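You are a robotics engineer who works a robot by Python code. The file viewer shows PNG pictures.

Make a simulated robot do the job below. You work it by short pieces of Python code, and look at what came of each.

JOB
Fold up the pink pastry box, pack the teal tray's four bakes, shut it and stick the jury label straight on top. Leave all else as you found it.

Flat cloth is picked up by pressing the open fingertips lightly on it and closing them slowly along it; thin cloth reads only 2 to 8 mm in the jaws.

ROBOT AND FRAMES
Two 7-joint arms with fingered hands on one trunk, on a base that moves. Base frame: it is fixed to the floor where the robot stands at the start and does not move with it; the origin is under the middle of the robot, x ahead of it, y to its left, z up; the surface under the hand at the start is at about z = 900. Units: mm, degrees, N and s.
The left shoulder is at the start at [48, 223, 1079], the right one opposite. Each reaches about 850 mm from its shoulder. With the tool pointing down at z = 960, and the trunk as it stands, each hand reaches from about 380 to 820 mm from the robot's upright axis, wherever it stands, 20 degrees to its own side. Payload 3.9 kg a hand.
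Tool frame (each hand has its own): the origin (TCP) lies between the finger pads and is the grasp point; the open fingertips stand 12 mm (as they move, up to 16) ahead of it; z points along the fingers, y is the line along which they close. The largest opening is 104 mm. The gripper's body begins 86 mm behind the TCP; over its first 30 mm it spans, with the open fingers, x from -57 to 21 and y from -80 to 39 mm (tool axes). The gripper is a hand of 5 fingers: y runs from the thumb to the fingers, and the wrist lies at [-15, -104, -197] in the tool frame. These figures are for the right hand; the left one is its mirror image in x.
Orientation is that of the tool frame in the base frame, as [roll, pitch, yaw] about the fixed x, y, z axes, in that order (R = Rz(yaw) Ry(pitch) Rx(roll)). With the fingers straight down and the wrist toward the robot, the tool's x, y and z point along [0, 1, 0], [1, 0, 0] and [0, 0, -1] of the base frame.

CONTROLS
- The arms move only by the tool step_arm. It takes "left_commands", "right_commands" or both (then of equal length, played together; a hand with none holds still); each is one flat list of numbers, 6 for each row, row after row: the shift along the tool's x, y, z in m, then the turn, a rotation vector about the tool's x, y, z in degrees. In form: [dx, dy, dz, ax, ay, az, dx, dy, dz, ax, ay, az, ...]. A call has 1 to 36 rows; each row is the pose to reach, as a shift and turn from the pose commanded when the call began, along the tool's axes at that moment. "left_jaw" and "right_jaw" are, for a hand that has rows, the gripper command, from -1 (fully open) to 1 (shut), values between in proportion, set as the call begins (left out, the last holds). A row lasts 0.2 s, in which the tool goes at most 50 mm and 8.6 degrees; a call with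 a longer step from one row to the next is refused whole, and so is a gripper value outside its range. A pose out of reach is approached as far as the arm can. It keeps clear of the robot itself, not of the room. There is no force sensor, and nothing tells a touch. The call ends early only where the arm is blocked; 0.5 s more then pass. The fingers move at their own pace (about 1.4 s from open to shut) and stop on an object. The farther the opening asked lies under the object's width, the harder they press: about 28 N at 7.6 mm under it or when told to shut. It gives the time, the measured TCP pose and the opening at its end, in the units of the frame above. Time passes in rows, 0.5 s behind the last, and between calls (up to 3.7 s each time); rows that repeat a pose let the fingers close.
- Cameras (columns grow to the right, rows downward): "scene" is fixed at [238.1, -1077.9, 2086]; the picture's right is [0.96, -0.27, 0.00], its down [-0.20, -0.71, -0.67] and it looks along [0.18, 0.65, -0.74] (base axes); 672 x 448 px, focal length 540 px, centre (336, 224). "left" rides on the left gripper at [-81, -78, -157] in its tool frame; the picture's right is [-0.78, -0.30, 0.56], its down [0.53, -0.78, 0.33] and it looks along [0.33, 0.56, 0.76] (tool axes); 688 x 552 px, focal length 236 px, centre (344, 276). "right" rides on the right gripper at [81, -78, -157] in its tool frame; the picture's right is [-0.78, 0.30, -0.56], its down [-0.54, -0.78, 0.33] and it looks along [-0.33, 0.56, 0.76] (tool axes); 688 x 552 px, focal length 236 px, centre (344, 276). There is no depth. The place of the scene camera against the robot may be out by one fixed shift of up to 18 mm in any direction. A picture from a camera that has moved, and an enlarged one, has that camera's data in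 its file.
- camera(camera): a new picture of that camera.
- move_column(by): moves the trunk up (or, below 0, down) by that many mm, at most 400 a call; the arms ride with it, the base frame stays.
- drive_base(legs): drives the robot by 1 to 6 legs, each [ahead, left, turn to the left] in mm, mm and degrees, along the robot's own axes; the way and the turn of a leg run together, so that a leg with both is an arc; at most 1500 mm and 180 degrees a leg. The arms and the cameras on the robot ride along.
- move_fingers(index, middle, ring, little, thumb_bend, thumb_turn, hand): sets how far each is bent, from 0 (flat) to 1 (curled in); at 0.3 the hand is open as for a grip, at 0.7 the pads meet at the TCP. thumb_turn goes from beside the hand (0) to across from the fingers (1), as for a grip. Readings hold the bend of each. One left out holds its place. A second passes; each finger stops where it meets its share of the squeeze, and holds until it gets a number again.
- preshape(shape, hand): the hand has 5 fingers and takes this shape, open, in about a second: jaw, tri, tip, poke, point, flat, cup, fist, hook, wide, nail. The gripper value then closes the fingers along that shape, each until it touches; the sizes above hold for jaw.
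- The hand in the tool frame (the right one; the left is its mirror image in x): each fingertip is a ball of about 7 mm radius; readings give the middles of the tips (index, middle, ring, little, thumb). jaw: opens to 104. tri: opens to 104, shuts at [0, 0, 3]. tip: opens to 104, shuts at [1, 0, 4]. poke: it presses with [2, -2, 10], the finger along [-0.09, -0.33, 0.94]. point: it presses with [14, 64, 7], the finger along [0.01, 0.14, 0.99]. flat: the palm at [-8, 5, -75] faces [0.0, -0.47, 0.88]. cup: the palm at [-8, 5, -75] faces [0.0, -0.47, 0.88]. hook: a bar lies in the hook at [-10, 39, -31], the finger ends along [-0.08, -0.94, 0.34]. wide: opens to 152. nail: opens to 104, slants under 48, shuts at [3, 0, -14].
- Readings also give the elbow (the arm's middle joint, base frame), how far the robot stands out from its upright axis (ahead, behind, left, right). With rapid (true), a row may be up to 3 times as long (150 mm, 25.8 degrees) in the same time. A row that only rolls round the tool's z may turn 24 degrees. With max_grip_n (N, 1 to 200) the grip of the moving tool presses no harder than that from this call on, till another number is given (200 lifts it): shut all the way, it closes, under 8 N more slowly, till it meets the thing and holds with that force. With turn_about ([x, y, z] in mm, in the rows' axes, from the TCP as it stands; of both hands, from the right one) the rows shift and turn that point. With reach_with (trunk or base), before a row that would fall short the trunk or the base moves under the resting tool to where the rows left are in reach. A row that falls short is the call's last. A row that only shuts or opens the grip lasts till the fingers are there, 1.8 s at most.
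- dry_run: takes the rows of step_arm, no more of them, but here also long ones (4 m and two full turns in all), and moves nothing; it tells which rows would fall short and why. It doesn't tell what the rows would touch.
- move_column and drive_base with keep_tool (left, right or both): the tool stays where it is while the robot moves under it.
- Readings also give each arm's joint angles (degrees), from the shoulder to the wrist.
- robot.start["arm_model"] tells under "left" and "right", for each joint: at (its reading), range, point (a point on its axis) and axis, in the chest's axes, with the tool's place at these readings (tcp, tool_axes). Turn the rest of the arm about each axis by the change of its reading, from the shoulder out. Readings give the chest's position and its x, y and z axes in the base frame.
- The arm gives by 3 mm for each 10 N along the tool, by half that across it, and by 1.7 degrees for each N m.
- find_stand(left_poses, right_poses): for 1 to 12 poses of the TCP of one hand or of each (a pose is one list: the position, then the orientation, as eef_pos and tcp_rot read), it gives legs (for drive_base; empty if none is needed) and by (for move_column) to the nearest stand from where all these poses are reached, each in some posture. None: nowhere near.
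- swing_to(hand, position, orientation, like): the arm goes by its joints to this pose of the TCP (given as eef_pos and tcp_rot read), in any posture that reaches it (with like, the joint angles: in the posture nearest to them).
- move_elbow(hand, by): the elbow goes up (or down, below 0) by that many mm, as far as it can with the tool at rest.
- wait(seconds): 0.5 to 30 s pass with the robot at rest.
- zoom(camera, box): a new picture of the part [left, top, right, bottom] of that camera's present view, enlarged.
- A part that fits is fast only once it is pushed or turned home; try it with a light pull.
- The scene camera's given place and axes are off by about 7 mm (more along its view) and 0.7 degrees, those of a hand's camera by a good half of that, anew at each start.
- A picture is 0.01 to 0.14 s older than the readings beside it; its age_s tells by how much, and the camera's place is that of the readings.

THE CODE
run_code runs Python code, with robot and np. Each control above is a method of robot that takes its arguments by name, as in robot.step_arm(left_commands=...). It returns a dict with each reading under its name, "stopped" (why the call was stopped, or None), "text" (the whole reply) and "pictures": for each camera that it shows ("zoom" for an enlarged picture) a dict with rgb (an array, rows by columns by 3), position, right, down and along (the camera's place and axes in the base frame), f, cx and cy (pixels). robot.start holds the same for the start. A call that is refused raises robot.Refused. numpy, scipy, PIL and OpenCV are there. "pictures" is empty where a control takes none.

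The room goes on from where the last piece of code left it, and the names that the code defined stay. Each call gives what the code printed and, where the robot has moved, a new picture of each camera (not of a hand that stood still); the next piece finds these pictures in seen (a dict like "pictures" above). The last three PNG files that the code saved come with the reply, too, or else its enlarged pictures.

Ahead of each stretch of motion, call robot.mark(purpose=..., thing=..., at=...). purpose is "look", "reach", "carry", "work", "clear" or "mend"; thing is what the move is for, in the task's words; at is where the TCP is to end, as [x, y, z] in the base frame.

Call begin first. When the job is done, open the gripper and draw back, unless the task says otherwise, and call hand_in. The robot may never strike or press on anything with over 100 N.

Request:
begin()

```text
The code runs in /workdir/runs/start0.
t: 0.0
left_eef_pos: [419.9, 273.4, 1167.1]
left_tcp_rot: [180.0, 0.1, 90.0]
left_width: 103.7
left_shape: jaw
left_bend: [0.3, 0.3, 0.3, 0.3, 0.3, 0.97]
left_fingertips: [[-6.2, 58.6, 2.1], [10.9, 59.7, 3.8], [26.9, 59.7, 0.3], [43.4, 56.8, -18.8], [-0.4, -58.4, 1.2]]
left_joint angles: [113.9, 54.9, -50.0, 109.8, 86.1, -115.2, 49.9]
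left_elbow: [236.0, 481.6, 1144.5]
right_eef_pos: [559.3, -90.9, 1097.2]
right_tcp_rot: [-179.9, 0.0, 90.0]
right_width: 103.6
right_shape: jaw
right_bend: [0.3, 0.3, 0.3, 0.3, 0.3, 0.97]
right_fingertips: [[5.8, 58.5, 3.0], [-11.6, 58.2, 3.8], [-28.1, 58.6, 0.4], [-43.2, 57.4, -19.6], [0.0, -59.3, 2.4]]
right_joint angles: [106.9, 24.6, -62.6, 90.2, -115.7, 103.7, -123.7]
right_elbow: [346.1, -344.0, 1138.6]
trunk travel left (down, up): [-200.0, 191.0]
robot x, y, heading: [2.2, 1.5, -0.0]
stands out: [635.0, 414.0, 563.0, 419.0]
chest position: [10.1, -0.1, 1083.6]
chest axes: [[0.9911, -0.0001, -0.1331], [0.0, 1.0, -0.0009], [0.1331, 0.0009, 0.9911]]
at 0 s; pictures: scene, right, left
```

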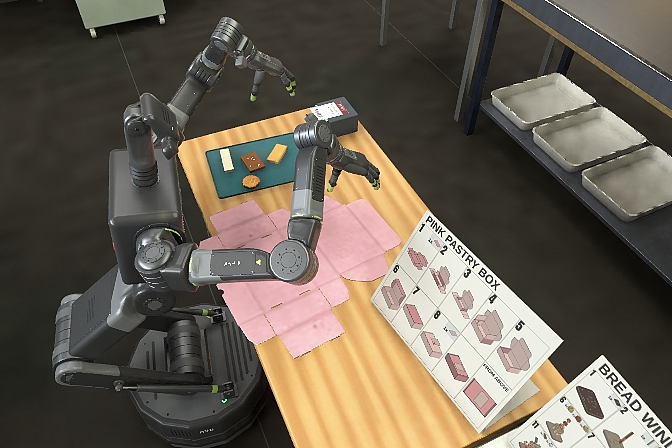

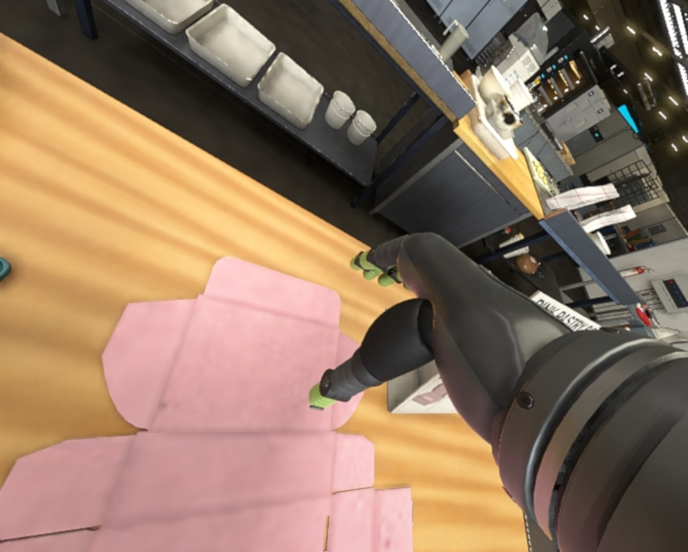

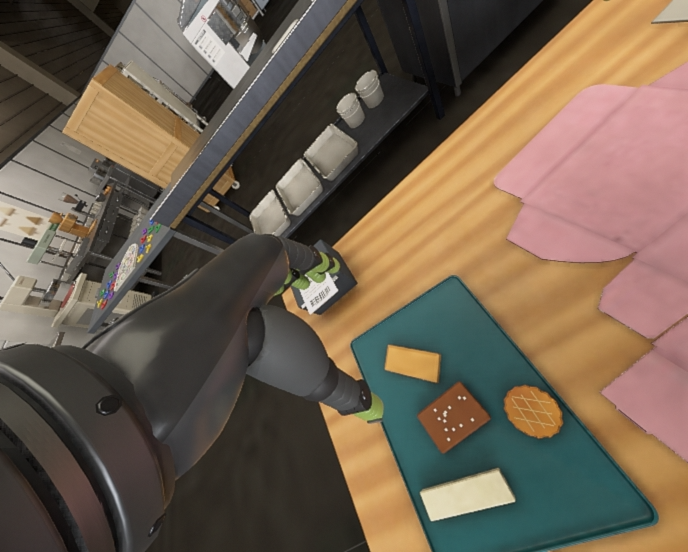

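```python
r=robot.zoom(camera="scene",box=[360,200,580,440])
from PIL import Image
Image.fromarray(r["pictures"]["zoom"]["rgb"]).save("a.png")
r=robot.zoom(camera="scene",box=[180,170,420,370])
Image.fromarray(r["pictures"]["zoom"]["rgb"]).save("b.png")
r=robot.zoom(camera="scene",box=[190,80,380,210])
Image.fromarray(r["pictures"]["zoom"]["rgb"]).save("c.png")
print(r["text"]); print(robot.start.keys()); print(robot.start["arm_model"])
print({k:(v if k!='rgb' else v.shape) for k,v in r["pictures"]["zoom"].items()})
```

```text
3.45 times; it has an f, cx and cy of its own
dict_keys(['stopped', 'text', 't', 'left_eef_pos', 'left_tcp_rot', 'left_width', 'left_shape', 'left_bend', 'left_fingertips', 'left_joint angles', 'left_elbow', 'right_eef_pos', 'right_tcp_rot', 'right_width', 'right_shape', 'right_bend', 'right_fingertips', 'right_joint angles', 'right_elbow', 'trunk travel left (down, up)', 'robot x, y, heading', 'stands out', 'chest position', 'chest axes', 'pictures', 'arm_model'])
{'left': {'at': [113.92, 54.95, -49.97, 109.81, 86.07, -115.24, 49.88], 'range': [[-66.0, 170.0], [-23.0, 147.0], [-147.0, 147.0], [2.0, 144.0], [-164.0, 164.0], [-115.0, 115.0], [-172.0, 172.0]], 'point': [[37.9, 152.6, 0.6], [37.9, 222.1, 0.6], [89.5, 302.5, 23.7], [215.9, 481.4, 94.3], [239.0, 426.9, 173.4], [262.6, 284.6, 320.0], [301.3, 284.6, 281.0]], 'axis': [[0.0001, -1.0, -0.0009], [-0.4072, -0.0009, 0.9134], [-0.5245, -0.8185, -0.2346], [0.7927, -0.3689, -0.4853], [-0.1146, 0.6918, -0.7129], [-0.5431, -0.6446, -0.5382], [-0.7035, -0.0006, 0.7106]], 'slides': [False, False, False, False, False, False, False], 'tcp': [392.6, 269.7, 138.6], 'tool_axes': [[-0.0005, 1.0, 0.0003], [0.991, 0.0005, 0.1342], [0.1342, 0.0004, -0.991]]}, 'right': {'at': [106.91, 24.63, -62.64, 90.15, -115.67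, 103.68, -123.7], 'range': [[-66.0, 170.0], [-23.0, 147.0], [-147.0, 147.0], [2.0, 144.0], [-164.0, 164.0], [-115.0, 115.0], [-172.0, 172.0]], 'point': [[38.0, -154.5, 0.3], [38.0, -224.0, 0.2], [123.4, -265.0, 26.3], [327.1, -344.5, 98.2], [365.5, -274.6, 156.6], [410.2, -108.5, 269.2], [448.8, -108.4, 230.1]], 'axis': [[0.0001, -1.0, -0.0009], [0.2926, 0.0009, -0.9562], [0.8693, -0.417, 0.2656], [-0.443, -0.4186, 0.7928], [0.2171, 0.8079, 0.5479], [-0.5921, 0.5552, -0.5841], [0.7028, 0.001, -0.7114]], 'slides': [False, False, False, False, False, False, False], 'tcp': [539.9, -93.2, 87.6], 'tool_axes': [[-0.0003, 1.0, 0.001], [0.9911, 0.0002, 0.1331], [0.1331, 0.001, -0.9911]]}}
{'position': array([  238.1, -1077.9,  2086. ]), 'right': array([ 0.9623, -0.2721,  0.    ]), 'down': array([-0.2018, -0.7135, -0.6709]), 'along': array([ 0.1826,  0.6456, -0.7415]), 'f': 1862.3, 'cx': 511.8, 'cy': 496.2, 'age_s': 0.1, 'rgb': (448, 672, 3)}
at 0 s; pictures: a.png, b.png, c.png
```

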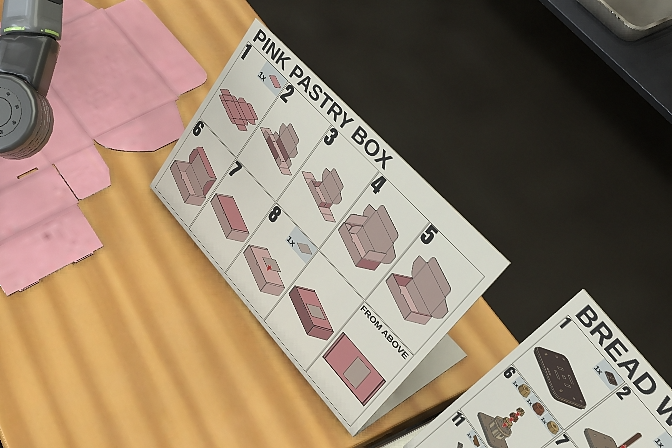

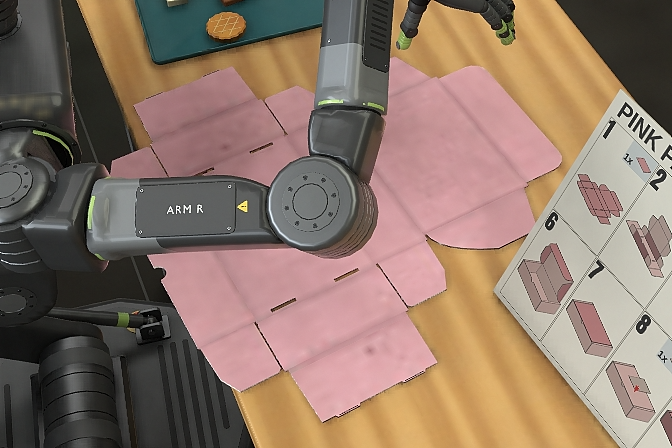

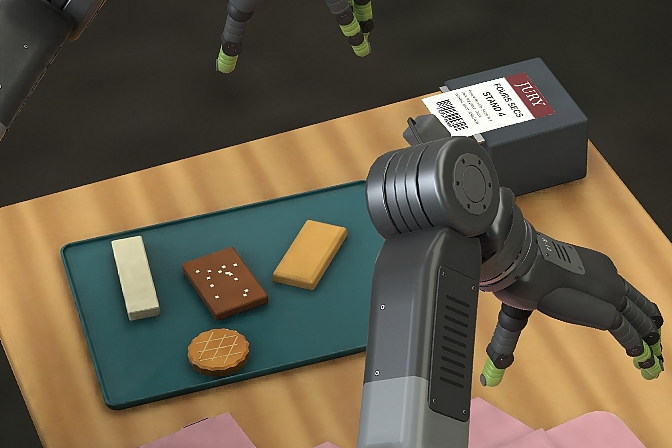

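```python
def Z(cam,box,name=None):
    r=robot.zoom(camera=cam,box=list(box)); p=r["pictures"]["zoom"]
    if name: Image.fromarray(p["rgb"]).save(name)
    return p
Z("scene",[390,220,502,295],"a.png")
Z("scene",[440,285,552,360],"b.png")
Z("scene",[375,270,487,345],"c.png")
```

```text
at 0 s; pictures: a.png, b.png, c.png
```

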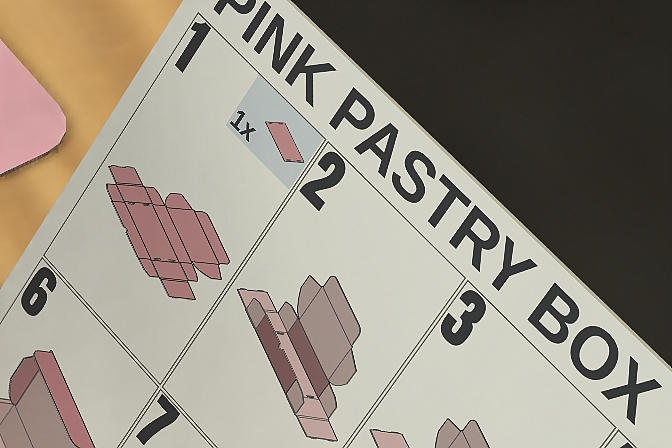

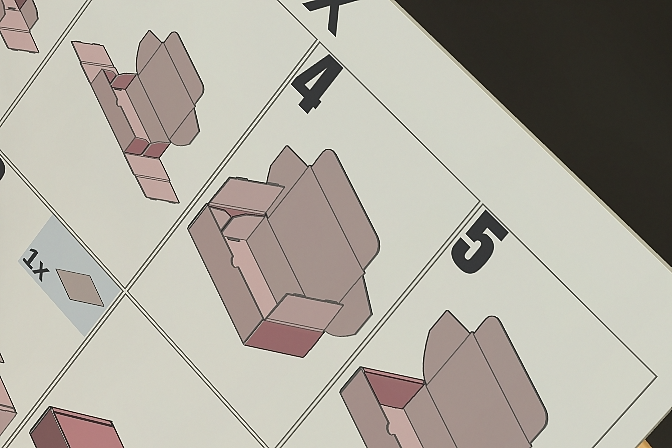

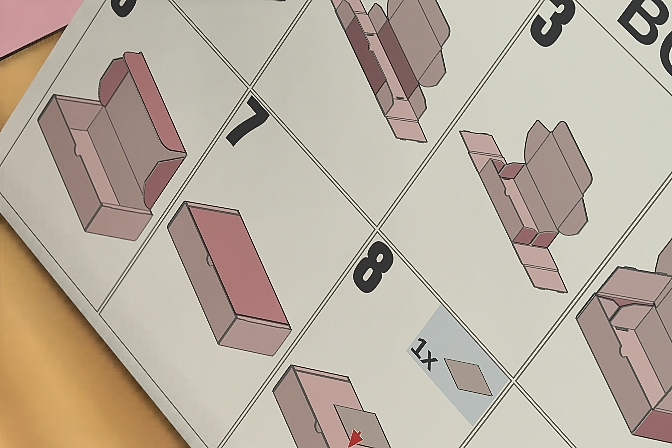

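```python
Z("scene",[410,320,522,395],"a.png")
Z("scene",[430,355,542,430],"b.png")
Z("scene",[280,85,392,160],"c.png")
```

```text
at 0 s; pictures: a.png, b.png, c.png
```

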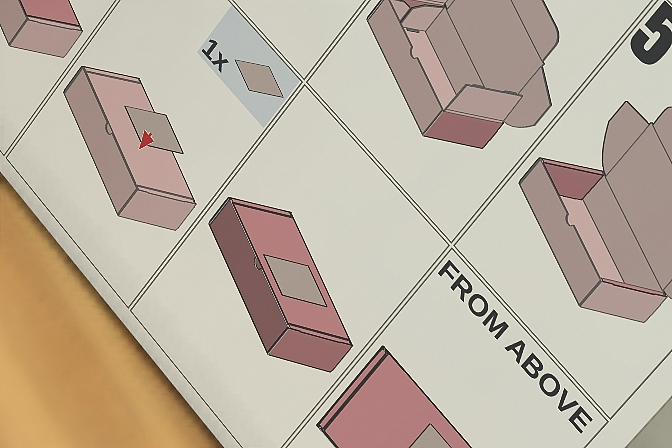

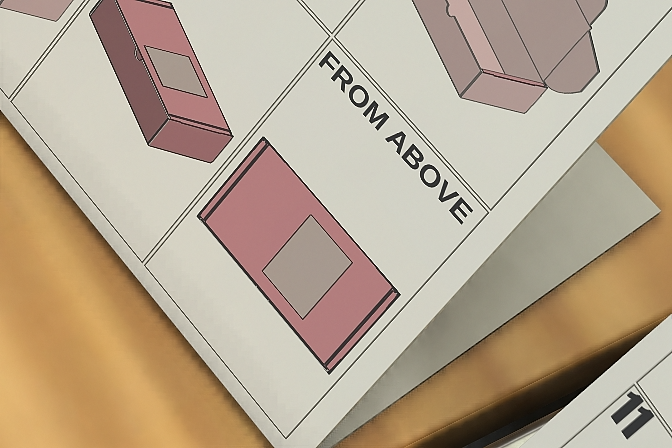

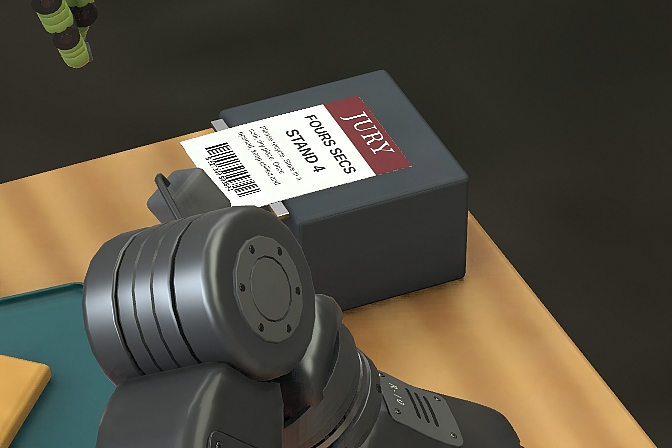

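```python
import cv2
from scipy.spatial.transform import Rotation as Rot
np.set_printoptions(precision=1,suppress=True,linewidth=160)
def proj(p,P):
    P=np.asarray(P,float); d=P-p["position"]
    z=d@p["along"]
    return np.stack([p["cx"]+p["f"]*(d@p["right"])/z, p["cy"]+p["f"]*(d@p["down"])/z],-1), z
def ray(p,uv):
    d=p["along"]+p["right"]*(uv[0]-p["cx"])/p["f"]+p["down"]*(uv[1]-p["cy"])/p["f"]
    return d/np.linalg.norm(d)
def bp(p,uv,z=900):
    d=ray(p,uv); t=(z-p["position"][2])/d[2]; return p["position"]+t*d
def ortho(ps,xr,yr,z=900,s=1.5,grid=50,name=None):
    # picture: up = +x, left = +y
    if isinstance(ps,dict): ps=[ps]
    xs=np.arange(xr[1],xr[0],-1/s); ys=np.arange(yr[1],yr[0],-1/s)
    X,Y=np.meshgrid(xs,ys,indexing='ij'); P=np.stack([X,Y,np.full_like(X,z)],-1)
    out=np.zeros(X.shape+(3,),np.uint8)
    for p in ps:
        uv,zz=proj(p,P); h,w=p["rgb"].shape[:2]
        ok=(zz>0)&(uv[...,0]>=0.5)&(uv[...,0]<w-0.5)&(uv[...,1]>=0.5)&(uv[...,1]<h-0.5)
        im=cv2.remap(p["rgb"],(uv[...,0]-0.5).astype(np.float32),(uv[...,1]-0.5).astype(np.float32),cv2.INTER_CUBIC)
        out[ok]=im[ok]
    if grid:
        o2=out.copy()
        for x in range(int(np.ceil(xr[0]/grid))*grid,int(xr[1])+1,grid):
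            r=int(round((xr[1]-x)*s)); cv2.line(o2,(0,r),(out.shape[1],r),(0,0,255),1); cv2.putText(out,str(x),(2,r-2),0,0.4,(255,255,255),1); cv2.putText(o2,str(x),(2,r-2),0,0.4,(255,255,255),1)
        for y in range(int(np.ceil(yr[0]/grid))*grid,int(yr[1])+1,grid):
            c=int(round((yr[1]-y)*s)); cv2.line(o2,(c,0),(c,out.shape[0]),(0,0,255),1); cv2.putText(out,str(y),(c+2,12),0,0.4,(255,255,255),1);cv2.putText(o2,str(y),(c+2,12),0,0.4,(255,255,255),1)
        out=cv2.addWeighted(out,0.75,o2,0.25,0)
    if name: Image.fromarray(out).save(name)
    return out
def tiles(cam,box,n=(2,2)):
    l,t,r,b=box; out=[]
    for i in range(n[0]):
        for j in range(n[1]):
            w=(r-l)/n[0]; h=(b-t)/n[1]
            out.append(Z(cam,[int(l+i*w-3),int(t+j*h-3),int(l+(i+1)*w+3),int(t+(j+1)*h+3)]))
    return out
S0=robot.start["pictures"]
T0=tiles("scene",(180,90,420,370),(2,3))
ortho([S0["scene"]]+T0,(150,850),(-550,550),s=1.2,name="a.png")
ortho(S0["right"],(150,850),(-550,550),s=1.2,name="b.png")
ortho(S0["left"],(150,850),(-550,550),s=1.2,name="c.png")
for k in S0: print(k,{a:b for a,b in S0[k].items() if a!='rgb'})
```

```text
scene {'position': array([  238.1, -1077.9,  2086. ]), 'right': array([ 1. , -0.3,  0. ]), 'down': array([-0.2, -0.7, -0.7]), 'along': array([ 0.2,  0.6, -0.7]), 'f': 540.4, 'cx': 336.0, 'cy': 224.0, 'age_s': 0.1}
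right {'position': array([ 482.7,  -10.2, 1252.9]), 'right': array([ 0.3, -0.8,  0.6]), 'down': array([-0.8, -0.5, -0.3]), 'along': array([ 0.6, -0.3, -0.8]), 'f': 236.5, 'cx': 344.0, 'cy': 276.0, 'age_s': 0.093}
left {'position': array([ 341.1,  190.1, 1322.6]), 'right': array([-0.3, -0.8, -0.6]), 'down': array([-0.8,  0.5, -0.3]), 'along': array([ 0.6,  0.3, -0.8]), 'f': 236.5, 'cx': 344.0, 'cy': 276.0, 'age_s': 0.09}
at 0 s; pictures: a.png, b.png, c.png
```

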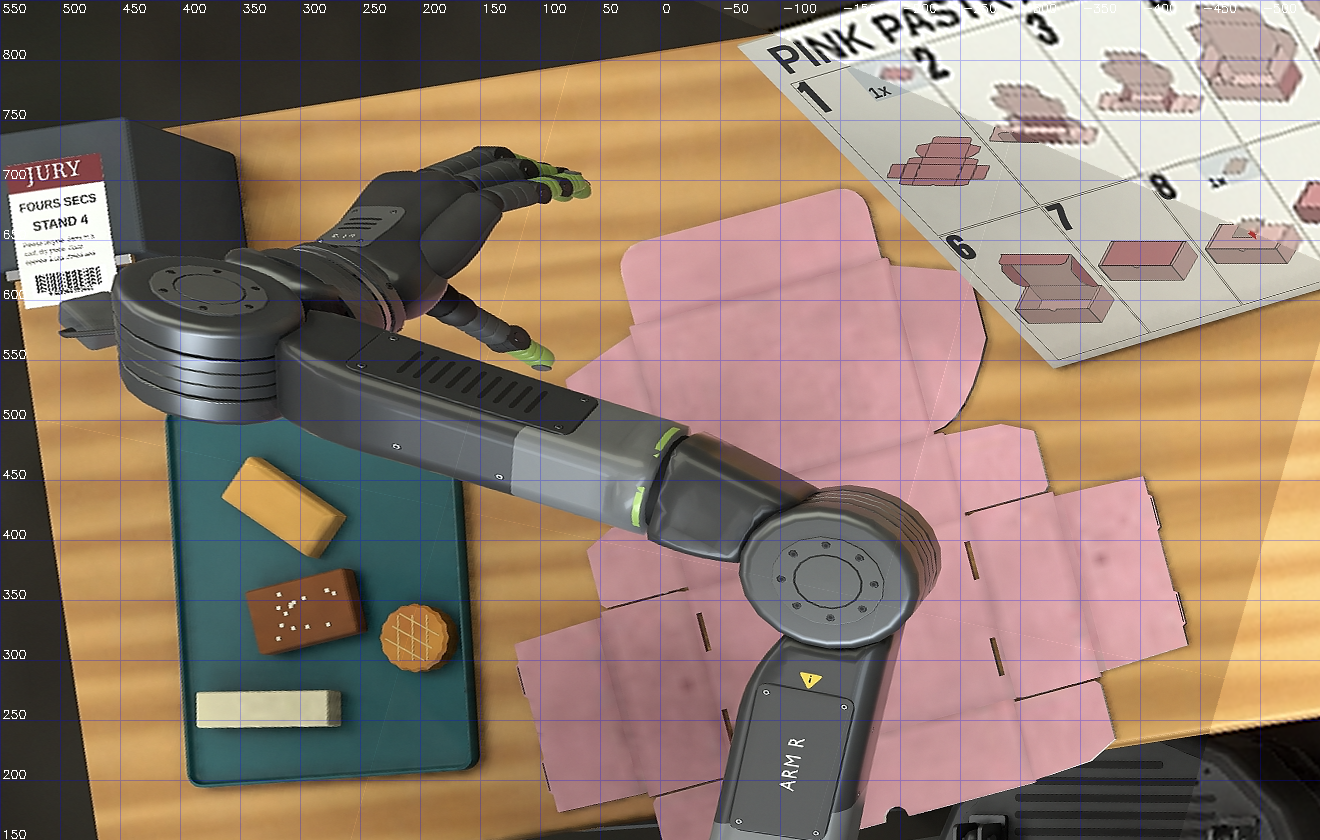

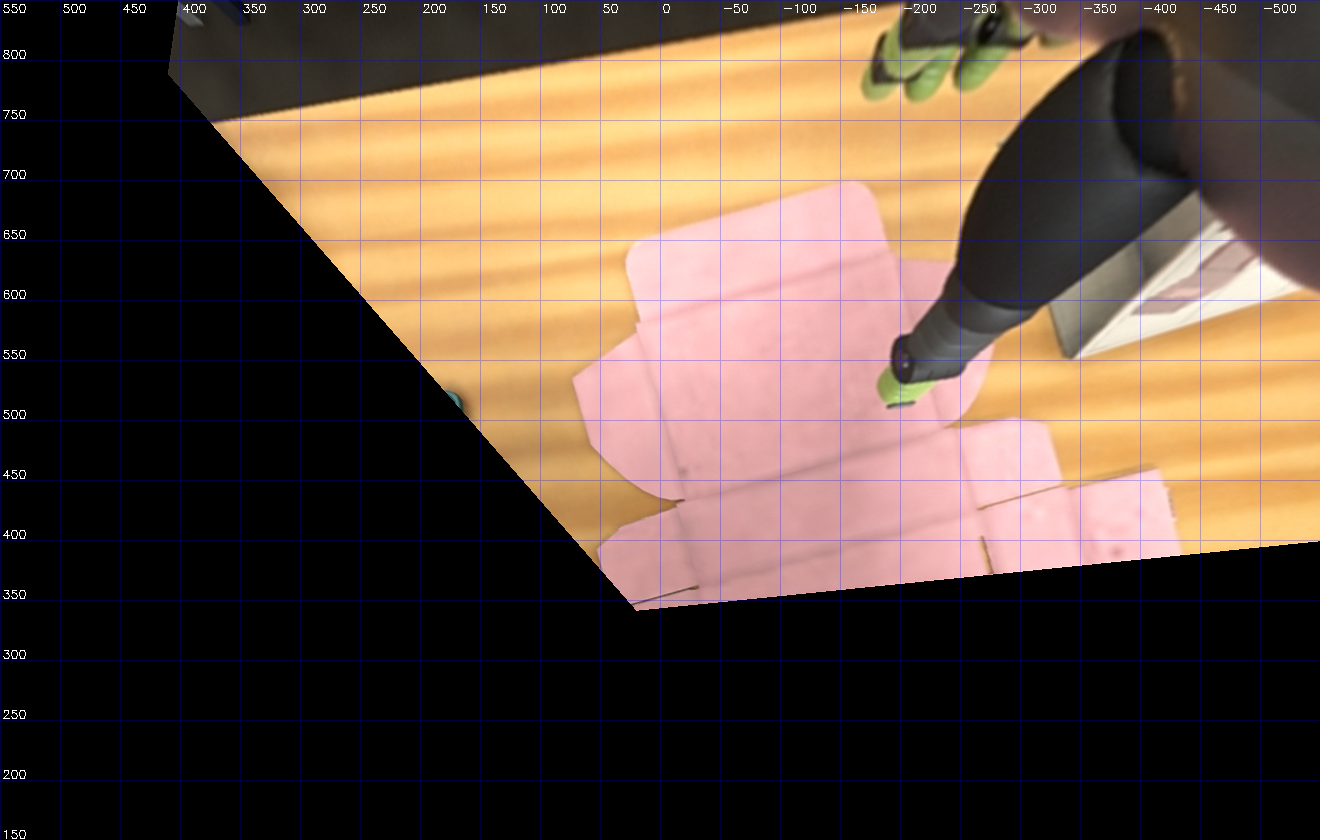

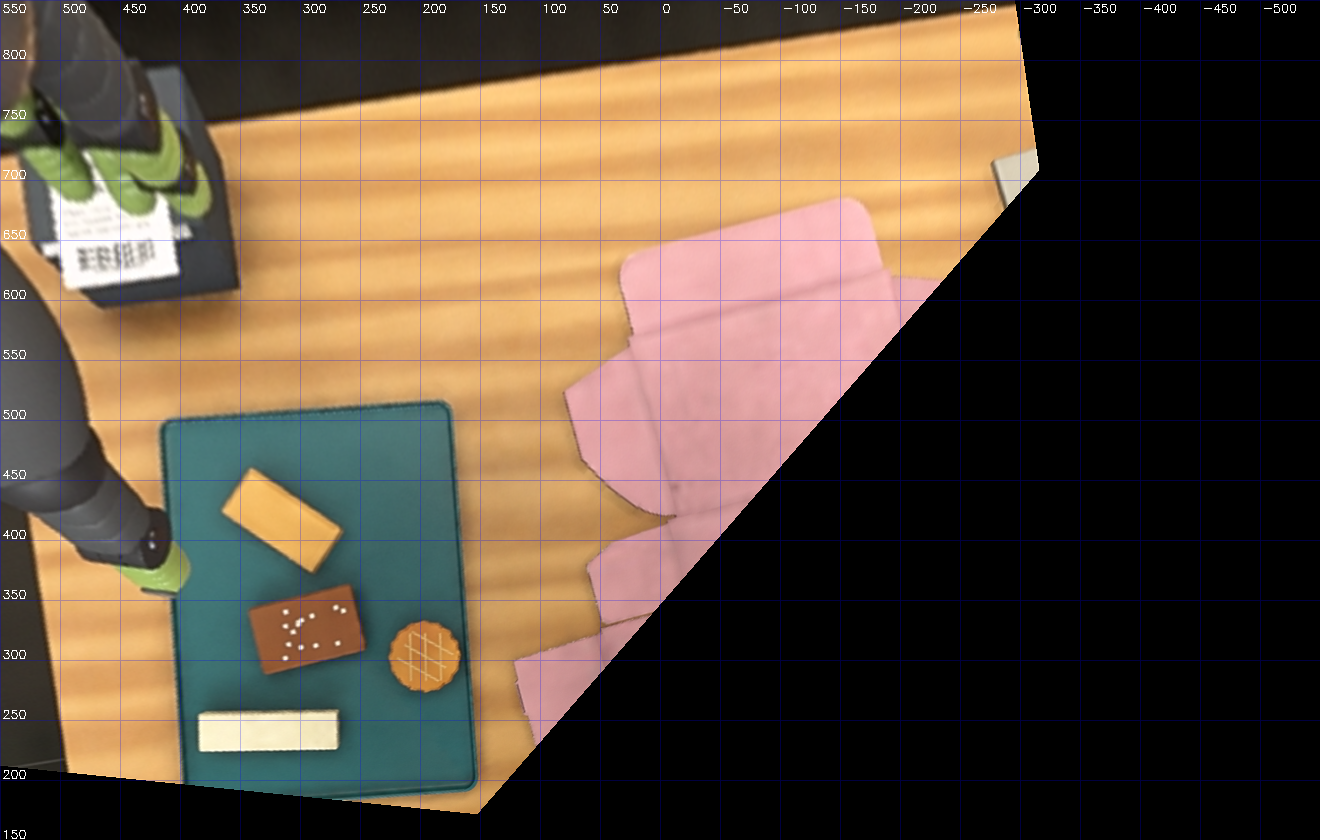

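```python
TC=tiles("scene",(365,205,570,440),(2,3))
# card corners in scene px
p=S0["scene"]
# from zoom a (box 360,200,580,440)
pz=Z("scene",[360,200,580,440])
cs=[(255,17),(511,263),(352,436),(150,186)]
def z2s(pz,uv,p): return ((uv[0]-pz["cx"])/pz["f"]*p["f"]+p["cx"],(uv[1]-pz["cy"])/pz["f"]*p["f"]+p["cy"])
bl=bp(pz,cs[3]); br=bp(pz,cs[2]); print(bl,br,np.linalg.norm(bl-br))
W,H=1600,1100
out=np.zeros((H,W,3),np.uint8)
for t in [pz]+TC:
    src=np.float32([[(c[0]-pz["cx"])/pz["f"]*t["f"]+t["cx"],(c[1]-pz["cy"])/pz["f"]*t["f"]+t["cy"]] for c in cs])
    M=cv2.getPerspectiveTransform(src,np.float32([[0,0],[W,0],[W,H],[0,H]]))
    w=cv2.warpPerspective(t["rgb"],M,(W,H),flags=cv2.INTER_CUBIC); m=cv2.warpPerspective(np.ones(t["rgb"].shape[:2],np.uint8)*255,M,(W,H))
    m=cv2.erode(m,np.ones((7,7)))>250
    out[m]=w[m]
Image.fromarray(out).save("a.png")
```

```text
[ 544.  -327.7  900. ] [ 662.2 -726.1  900. ] 415.5726974349652
at 0 s; pictures: a.png
```

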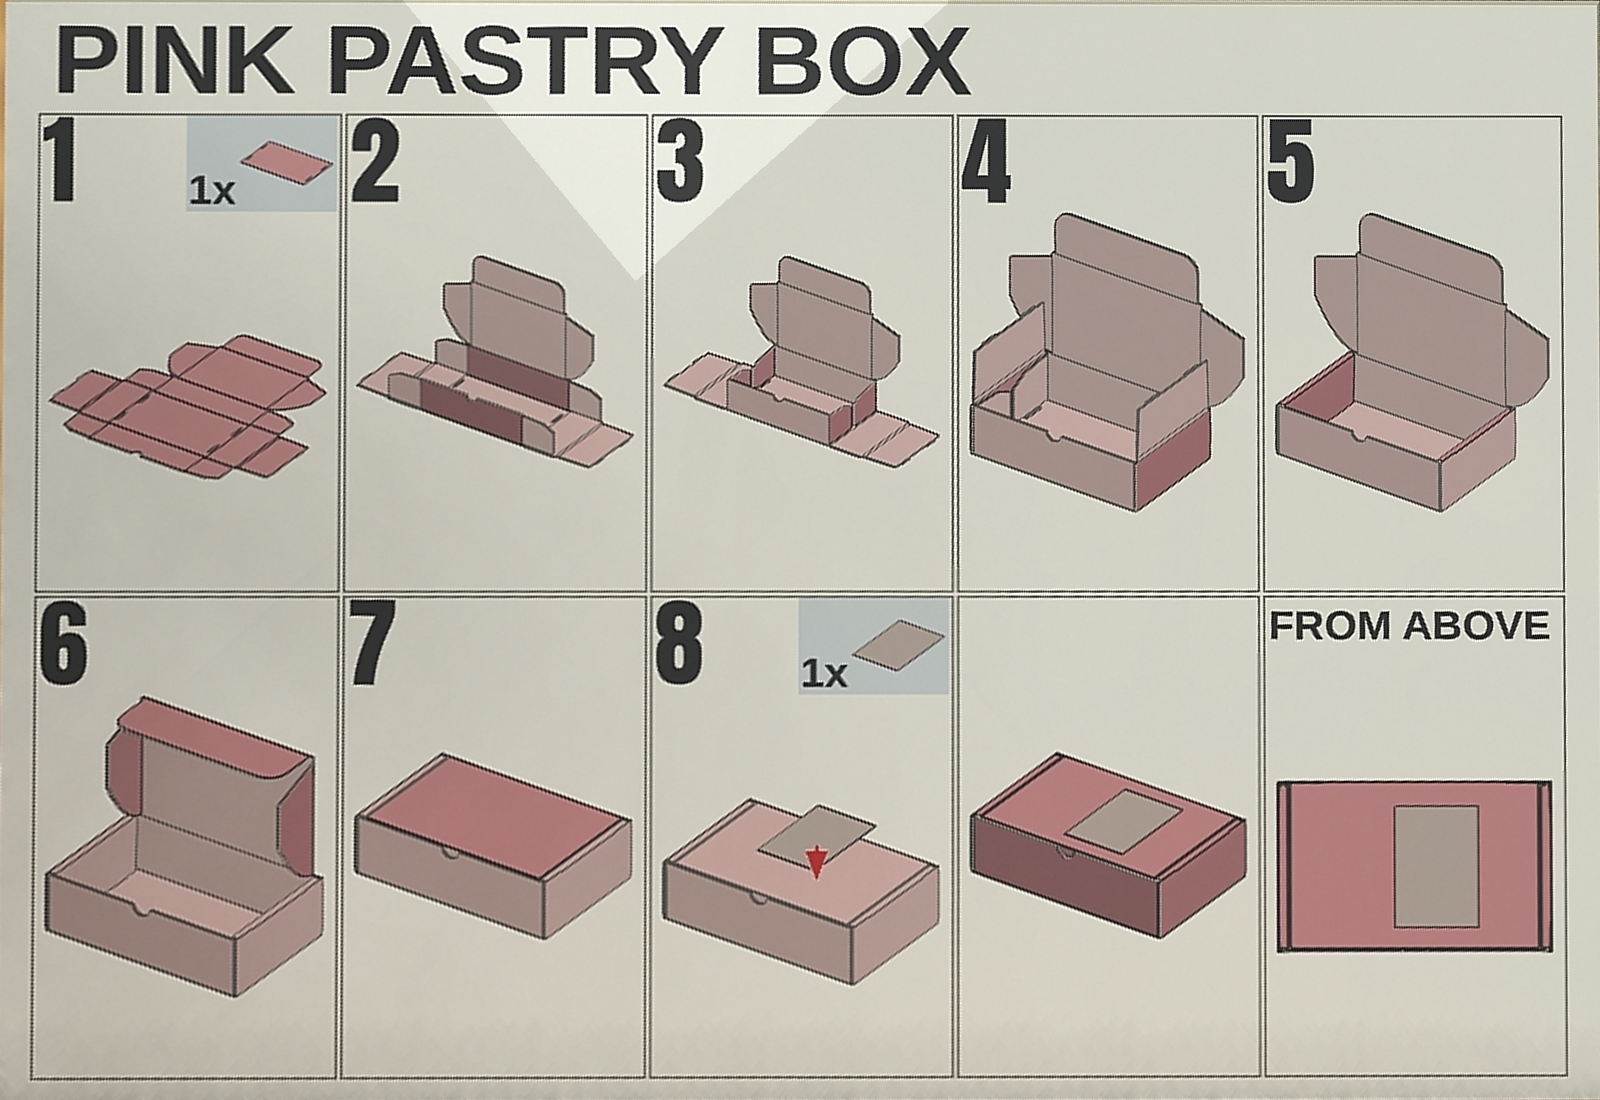

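```python
T1=tiles("scene",(190,185,410,365),(2,3))
ortho([S0["scene"]]+T1,(100,720),(-470,150),s=2,name="a.png",grid=50)
Z("scene",[260,290,372,365],"b.png")
Z("scene",[195,255,307,350],"c.png")
```

```text
at 0 s; pictures: a.png, b.png, c.png
```

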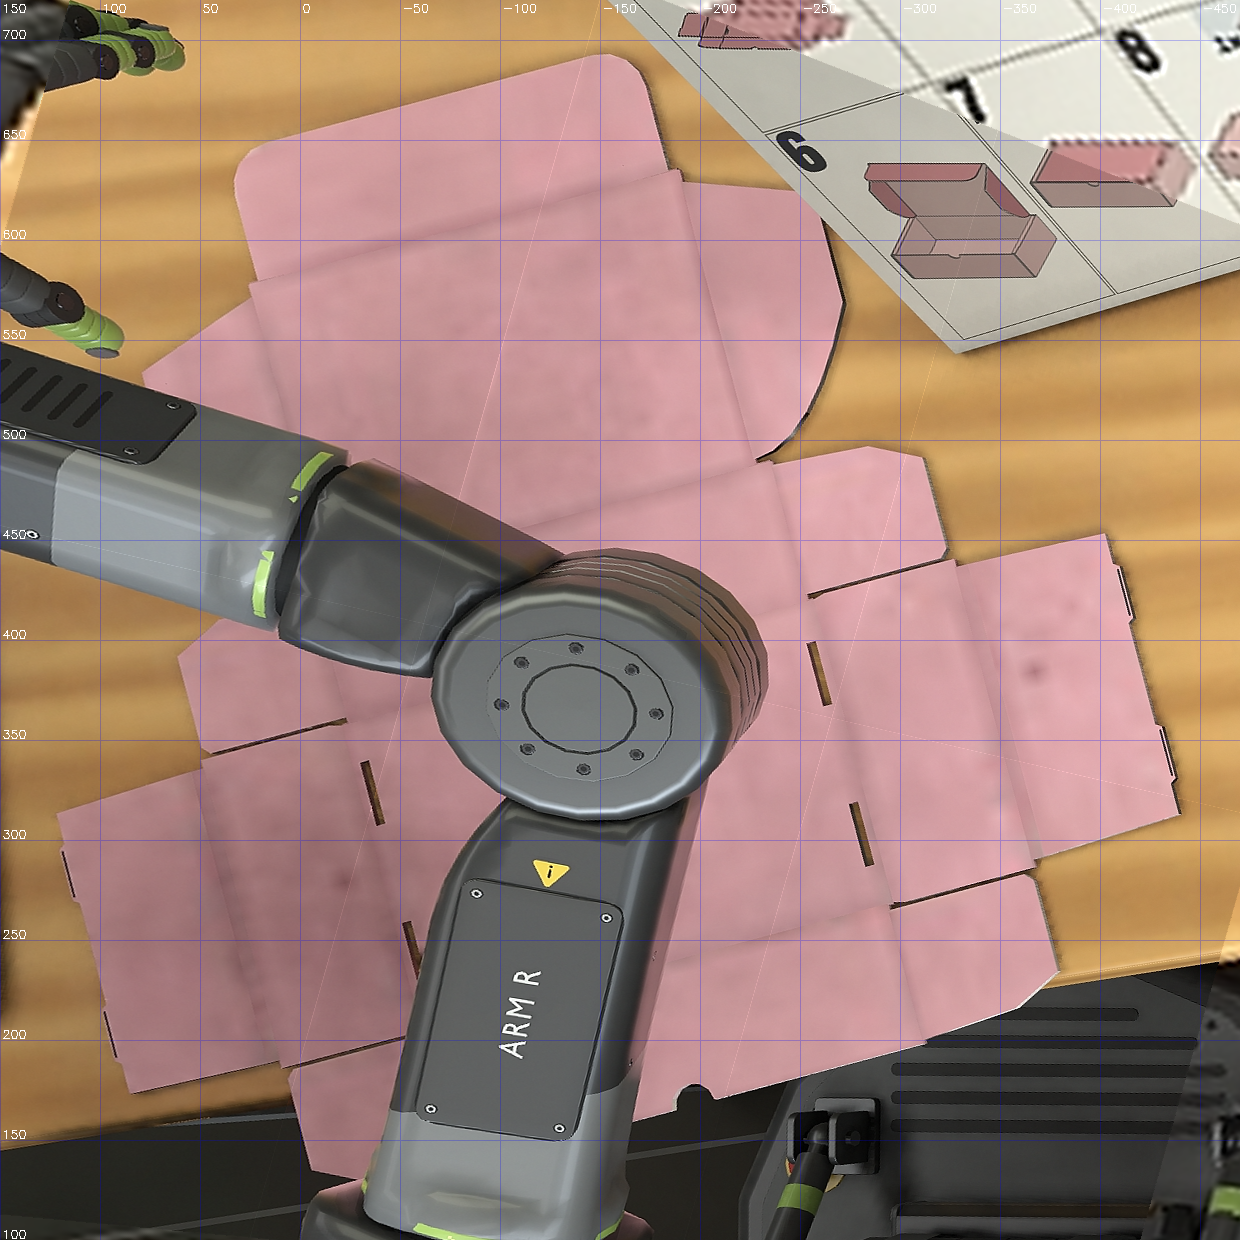

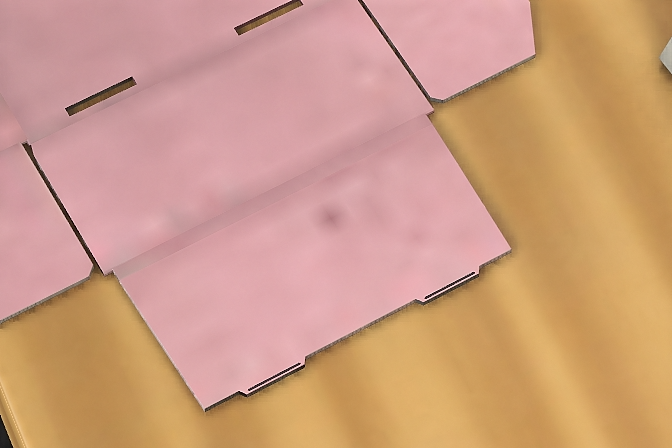

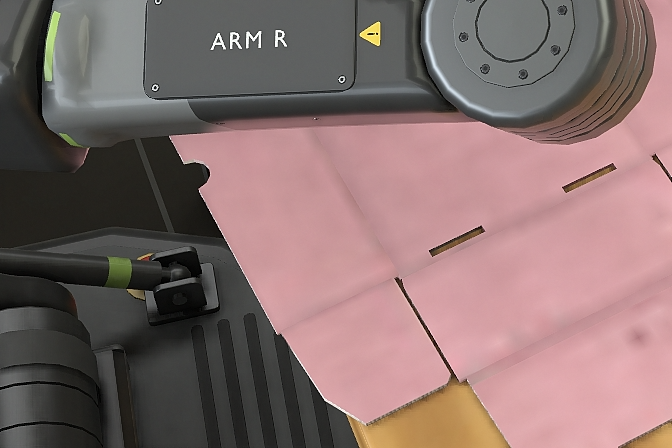

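```python
Z("right",[280,220,480,440],"a.png")
Z("scene",[305,120,400,200],"b.png")
Z("scene",[205,20,317,110],"c.png")
```

```text
at 0 s; pictures: a.png, b.png, c.png
```

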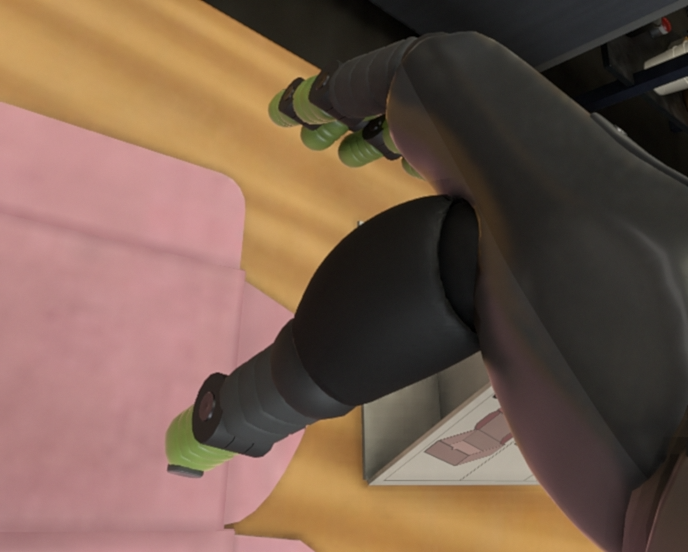

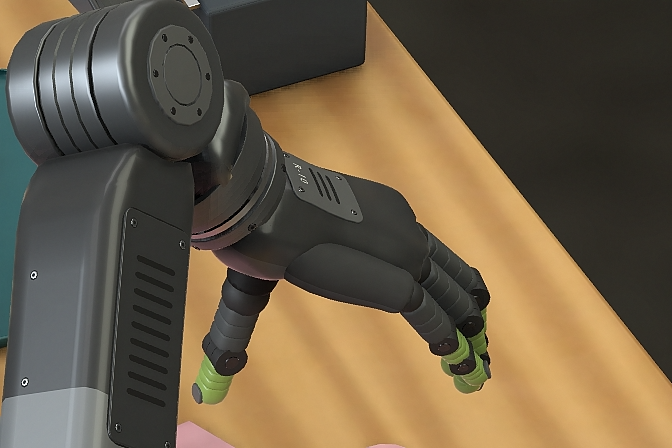

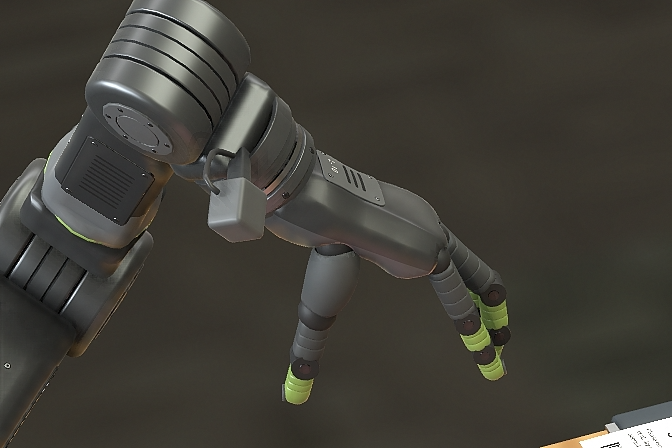

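```python
from scipy.optimize import least_squares
AM=robot.start["arm_model"]
def rotm(ax,deg): return Rot.from_rotvec(np.asarray(ax,float)/np.linalg.norm(ax)*np.radians(deg)).as_matrix()
def fk(h,q):
    m=AM[h]; R=np.eye(3); t=np.zeros(3); pts=[];axs=[]
    for i in range(7):
        p=np.array(m["point"][i]); pts.append(R@p+t); axs.append(R@np.array(m["axis"][i]))
        Ri=rotm(m["axis"][i],q[i]-m["at"][i]); t=R@(p-Ri@p)+t; R=R@Ri
    return R@np.array(m["tcp"])+t, R@np.array(m["tool_axes"]).T, np.array(pts),np.array(axs)
def ik(h,P,Rr,q0,it=80):
    rg=np.array(AM[h]["range"]); q=np.array(q0,float); mid=rg.mean(1); half=(rg[:,1]-rg[:,0])/2
    for k in range(it):
        p,R,pts,axs=fk(h,q)
        e=np.r_[(P-p)/300,Rot.from_matrix(Rr@R.T).as_rotvec()]
        J=np.vstack([np.cross(axs,p-pts).T/300,axs.T])
        Ji=J.T@np.linalg.inv(J@J.T+1e-3*np.eye(6))
        u=(q-mid)/half; g=-0.25*u**5 if k<it-15 else 0*u
        dq=Ji@e+(np.eye(7)-Ji@J)@g
        dq*=min(1,0.4/(np.abs(dq).max()+1e-9))
        q=np.clip(q+np.degrees(dq),rg[:,0],rg[:,1])
    p,R,pts,_=fk(h,q)
    return q,np.linalg.norm(P-p),np.degrees(np.linalg.norm(Rot.from_matrix(Rr@R.T).as_rotvec())),np.minimum(q-rg[:,0],rg[:,1]-q).min(),pts
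R0=np.array([[0,1,0],[1,0,0],[0,0,-1.]]).T
def ori(yaw=0,pitch=0,roll=0):
    # yaw: tool y from +a toward +b ; pitch>0: fingers tip forward (toward tool y), wrist sinks ; roll about the (horizontal) tool y
    return rotm([0,0,1],yaw)@rotm([1,0,0],roll)@rotm([0,1,0],-pitch)@R0
CH=np.array(robot.start["chest position"]); CA=np.array(robot.start["chest axes"]).T
for dz in (0,100,190):
  for D in (450,520,590):
    s=""
    for (a,b,z,yaw,pitch) in [(0,-40,905,0,0),(0,-40,905,45,0),(0,-40,905,90,0),(-130,-40,890,0,30),(-130,-40,890,30,30),(0,-130,930,90,0),(0,-200,910,90,25),(200,-40,910,0,0),(150,-100,950,60,0),(0,60,905,60,0),(0,-100,930,-30,0)]:
        P=CA.T@(np.array([D+a,b,z])-CH-[0,0,dz]); q,e1,e2,mg,pts=ik("right",P,CA.T@ori(yaw,pitch),AM["right"]["at"])
        s+=" %4.0f"%mg if e1<2 and e2<1 else "    X"
    print(dz,D,s)
```

```text
0 450    22   25    X    X    X    X    X   39    X   22   24
0 520    37   21    X    1    X    X    X   29    X    5   27
0 590    44    6    X   11    X    X    X    X    X    X   30
100 450    24   26    X    0    X    X    X   38    X   29   24
100 520    33   27    X    4    X    X    X   28    X    8   30
100 590    37    9    X    3    X    X    X    X    X    X   34
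190 450    17   26    X    X    X    X    X   35    X   33   27
190 520    22   32    X    X    X    X    X   23    X   11   32
190 590    28   11    X    X    X    X    X    X    X    X   35
at 0 s; pictures: none, as the robot has not moved
```

```python
np.set_printoptions(precision=1,suppress=True,linewidth=170)
poses=[(0,-40,905,0,0),(0,-40,905,45,0),(0,-40,905,90,0),(-130,-40,890,0,30),(-130,-40,890,30,30),(0,-130,930,90,0),(0,-200,910,90,25),(200,-40,910,0,0),(150,-100,950,60,0),(0,60,905,60,0),(0,-100,930,-30,0),(0,-100,950,60,45),(0,-100,950,90,45),(0,-100,950,0,45)]
for dz,D in ((100,480),(100,560),(190,520)):
    print(dz,D)
    for (a,b,z,yaw,pitch) in poses:
        s=str((a,b,z,yaw,pitch)).ljust(28)
        for q0 in ([107,25,-63,90,-116,104,-124],[60,40,-40,90,64,-70,56]):
            P=CA.T@(np.array([D+a,b,z])-CH-[0,0,dz]); q,e1,e2,mg,pts=ik("right",P,CA.T@ori(yaw,pitch),q0)
            s+=(" m%3.0f"%mg if e1<2 and e2<1 else "    X")+" "+str(np.round(q).astype(int)).ljust(38)
        print(s)
```

```text
100 480
(0, -40, 905, 0, 0)          m 30 [ 101   25 -108  114 -133   77  -80]   m 28 [ 86  27 -92 114  41 -87  89]         
(0, -40, 905, 45, 0)         m 33 [  97   37 -104  111 -120   46 -137]   m 33 [ 70  36 -71 111  54 -66  27]         
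(0, -40, 905, 90, 0)            X [  73   30  -67   91  -90   69 -172]   m 46 [ 71  32 -66  94  90 -69 -37]         
(-130, -40, 890, 0, 30)      m  3 [ 111  -17 -144  138 -145  110  -11]   m  6 [ -4   8 -52 138 -52 -74  41]         
(-130, -40, 890, 30, 30)        X [  39   47  -79  144 -164   73 -114]   m  1 [ 17  40 -57 143 -16 -60  48]         
(0, -130, 930, 90, 0)           X [  65   37  -50   93  -89   82 -172]   m 42 [ 72  44 -63  96  98 -73 -45]         
(0, -200, 910, 90, 25)          X [  44   26   -7   77  -89  100 -172]   m 34 [ 44  45 -29  85 112 -81 -72]         
(200, -40, 910, 0, 0)        m 35 [  97   12 -104   63 -118   57 -116]   m 34 [ 81  11 -73  63  41 -70  53]         
(150, -100, 950, 60, 0)         X [  85   27  -71   66  -90   63 -172]   m 47 [ 79  26 -61  68  82 -68 -26]         
(0, 60, 905, 60, 0)          m 21 [ 102   19 -109   99 -106   38 -151]   m 43 [ 74  20 -74  99  60 -64  15]         
(0, -100, 930, -30, 0)       m 28 [ 110   24 -114  114 -119   87  -56]   m 20 [ 102   27 -104  114   56  -95  120]  
(0, -100, 950, 60, 45)       m 22 [  77   63  -96  113 -142  -13 -148]   m 31 [ 22  41 -21 113  96 -38 -48]         
(0, -100, 950, 90, 45)          X [  41    9    4   80  -89   99 -172]   m 35 [ 37  28 -17  87 112 -80 -69]         
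(0, -100, 950, 0, 45)           X [ 119    3 -147  132 -164  104  -23]   m 12 [ 20  25 -46 132 -38 -69  55]         
100 560
(0, -40, 905, 0, 0)          m 35 [  99   22 -106   97 -129   69  -93]   m 34 [ 82  24 -84  97  40 -81  75]         
(0, -40, 905, 45, 0)         m 17 [  99   30 -106   92 -105   40 -155]   m 52 [ 72  29 -68  92  60 -63  13]         
(0, -40, 905, 90, 0)            X [  76   18  -61   63  -90   76 -172]   m 42 [ 75  22 -64  70  93 -73 -51]         
(-130, -40, 890, 0, 30)      m  5 [ 111   -1 -142  129 -157   99  -28]   m 15 [ 12  10 -48 129 -38 -77  44]         
(-130, -40, 890, 30, 30)        X [   7   17  -28  133 -164   57 -171]   m 12 [ 30  39 -56 132  -4 -55  48]         
(0, -130, 930, 90, 0)           X [  74   26  -52   65  -89   85 -172]   m 37 [ 77  33 -63  73  99 -78 -57]         
(0, -200, 910, 90, 25)          X [  68   22  -22   36  -88   97 -172]   m 28 [ 59  35 -35  60 110 -87 -80]         
(200, -40, 910, 0, 0)           X [  91  -14  -94    4 -102   48 -156]      X [ 88 -11 -66  11  47 -52  27]         
(150, -100, 950, 60, 0)         X [  94    1  -61    6  -87   68 -172]   m 22 [ 87   7 -52  24  80 -70 -52]         
(0, 60, 905, 60, 0)             X [  95   16 -100   78  -93   42 -172]   m 37 [ 76  14 -71  78  67 -61  -1]         
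(0, -100, 930, -30, 0)       m 32 [ 106   22 -111   97 -120   83  -69]   m 24 [ 96  24 -98  97  52 -91 105]         
(0, -100, 950, 60, 45)       m 24 [  90   52 -109   95 -140  -22 -142]   m 49 [ 33  29 -18  95  95 -49 -54]         
(0, -100, 950, 90, 45)          X [  61   10   -3   44  -89   96 -172]   m 30 [ 52  22 -20  63 111 -85 -78]         
(0, -100, 950, 0, 45)           X [ 120    7 -147  119 -164   89  -27]   m 26 [ 34  26 -49 118 -30 -66  61]         
190 520
(0, -40, 905, 0, 0)          m 22 [  89   22 -110  100 -142   68  -84]   m 33 [ 63  23 -77 100  23 -82  73]         
(0, -40, 905, 45, 0)         m 32 [  91   30 -111   96 -124   34 -140]   m 48 [ 58  29 -65  96  48 -59  14]         
(0, -40, 905, 90, 0)            X [  68   22  -68   70  -90   65 -172]   m 47 [ 63  24 -63  76  85 -67 -52]         
(-130, -40, 890, 0, 30)         X [  93   -6 -147  121 -164  107  -24]   m 23 [  3  17 -54 121 -50 -67  61]         
(-130, -40, 890, 30, 30)        X [  -8   15  -27  125 -164   38 -172]   m 19 [ 13  37 -55 125 -22 -42  52]         
(0, -130, 930, 90, 0)           X [  64   31  -57   74  -90   75 -172]   m 44 [ 63  36 -60  80  92 -71 -58]         
(0, -200, 910, 90, 25)          X [  58   22  -21   37  -89   92 -172]   m 32 [ 46  35 -31  63 107 -83 -88]         
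(200, -40, 910, 0, 0)        m 23 [  86    0 -104   34 -115   45 -129]   m 22 [ 76  -1 -69  34  37 -53  42]         
(150, -100, 950, 60, 0)         X [  79   14  -66   37  -90   60 -172]   m 39 [ 73  16 -55  46  79 -63 -43]         
(0, 60, 905, 60, 0)          m 11 [  94   14 -115   83 -104   27 -161]   m 38 [ 63  15 -70  83  56 -57   0]         
(0, -100, 930, -30, 0)       m 32 [  96   22 -115  101 -131   82  -59]   m 20 [ 77  26 -91 101  35 -95 107]         
(0, -100, 950, 60, 45)       m 20 [  70   53  -98   94 -143  -24 -152]   m 46 [ 20  23 -12  94  96 -51 -69]         
(0, -100, 950, 90, 45)          X [  53   10   -4   39  -89   95 -172]   m 31 [ 41  21 -19  64 110 -84 -87]         
(0, -100, 950, 0, 45)           X [ 105    1 -147  115 -164   99  -20]   m 30 [ 19  26 -49 114 -47 -57  72]
at 0 s; pictures: none, as the robot has not moved
```

```python
robot.mark(purpose="reach",thing="pink pastry box",at=[262,-252,1197])
r=robot.drive_base(legs=[[-323,-223,8.5]])
print(r["stopped"],r["robot x, y, heading"])
r=robot.move_column(by=100)
print(r["text"]); LAST=r
```

```text
None [-302.5, -248.2, 8.8]
t: 4.8
left_eef_pos: [71.9, 84.4, 1264.6]
left_tcp_rot: [180.0, 0.2, 98.6]
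left_width: 103.7
left_shape: jaw
left_bend: [0.3, 0.3, 0.3, 0.3, 0.3, 0.97]
left_fingertips: [[-6.2, 58.6, 2.1], [10.9, 59.7, 3.8], [26.9, 59.7, 0.3], [43.4, 56.8, -18.8], [-0.4, -58.4, 1.2]]
left_joint angles: [104.0, 51.9, -47.7, 106.0, 80.5, -115.0, 46.5]
left_elbow: [-151.2, 251.8, 1238.4]
right_eef_pos: [261.6, -253.5, 1195.1]
right_tcp_rot: [180.0, 0.1, 98.6]
right_width: 103.6
right_shape: jaw
right_bend: [0.3, 0.3, 0.3, 0.3, 0.3, 0.97]
right_fingertips: [[5.8, 58.5, 3.0], [-11.6, 58.2, 3.8], [-28.1, 58.6, 0.4], [-43.2, 57.4, -19.6], [0.0, -59.3, 2.4]]
right_joint angles: [108.8, 25.5, -76.2, 84.1, -108.5, 92.6, -124.2]
right_elbow: [52.2, -542.7, 1276.3]
trunk travel left (down, up): [-300.0, 91.0]
robot x, y, heading: [-302.5, -248.2, 8.8]
stands out: [635.0, 368.0, 553.0, 419.0]
chest position: [-322.5, -247.8, 1183.1]
chest axes: [[0.9885, 0.1471, -0.0345], [-0.1473, 0.9891, -0.0009], [0.034, 0.006, 0.9994]]
at 5 s; pictures: scene, right, left
```

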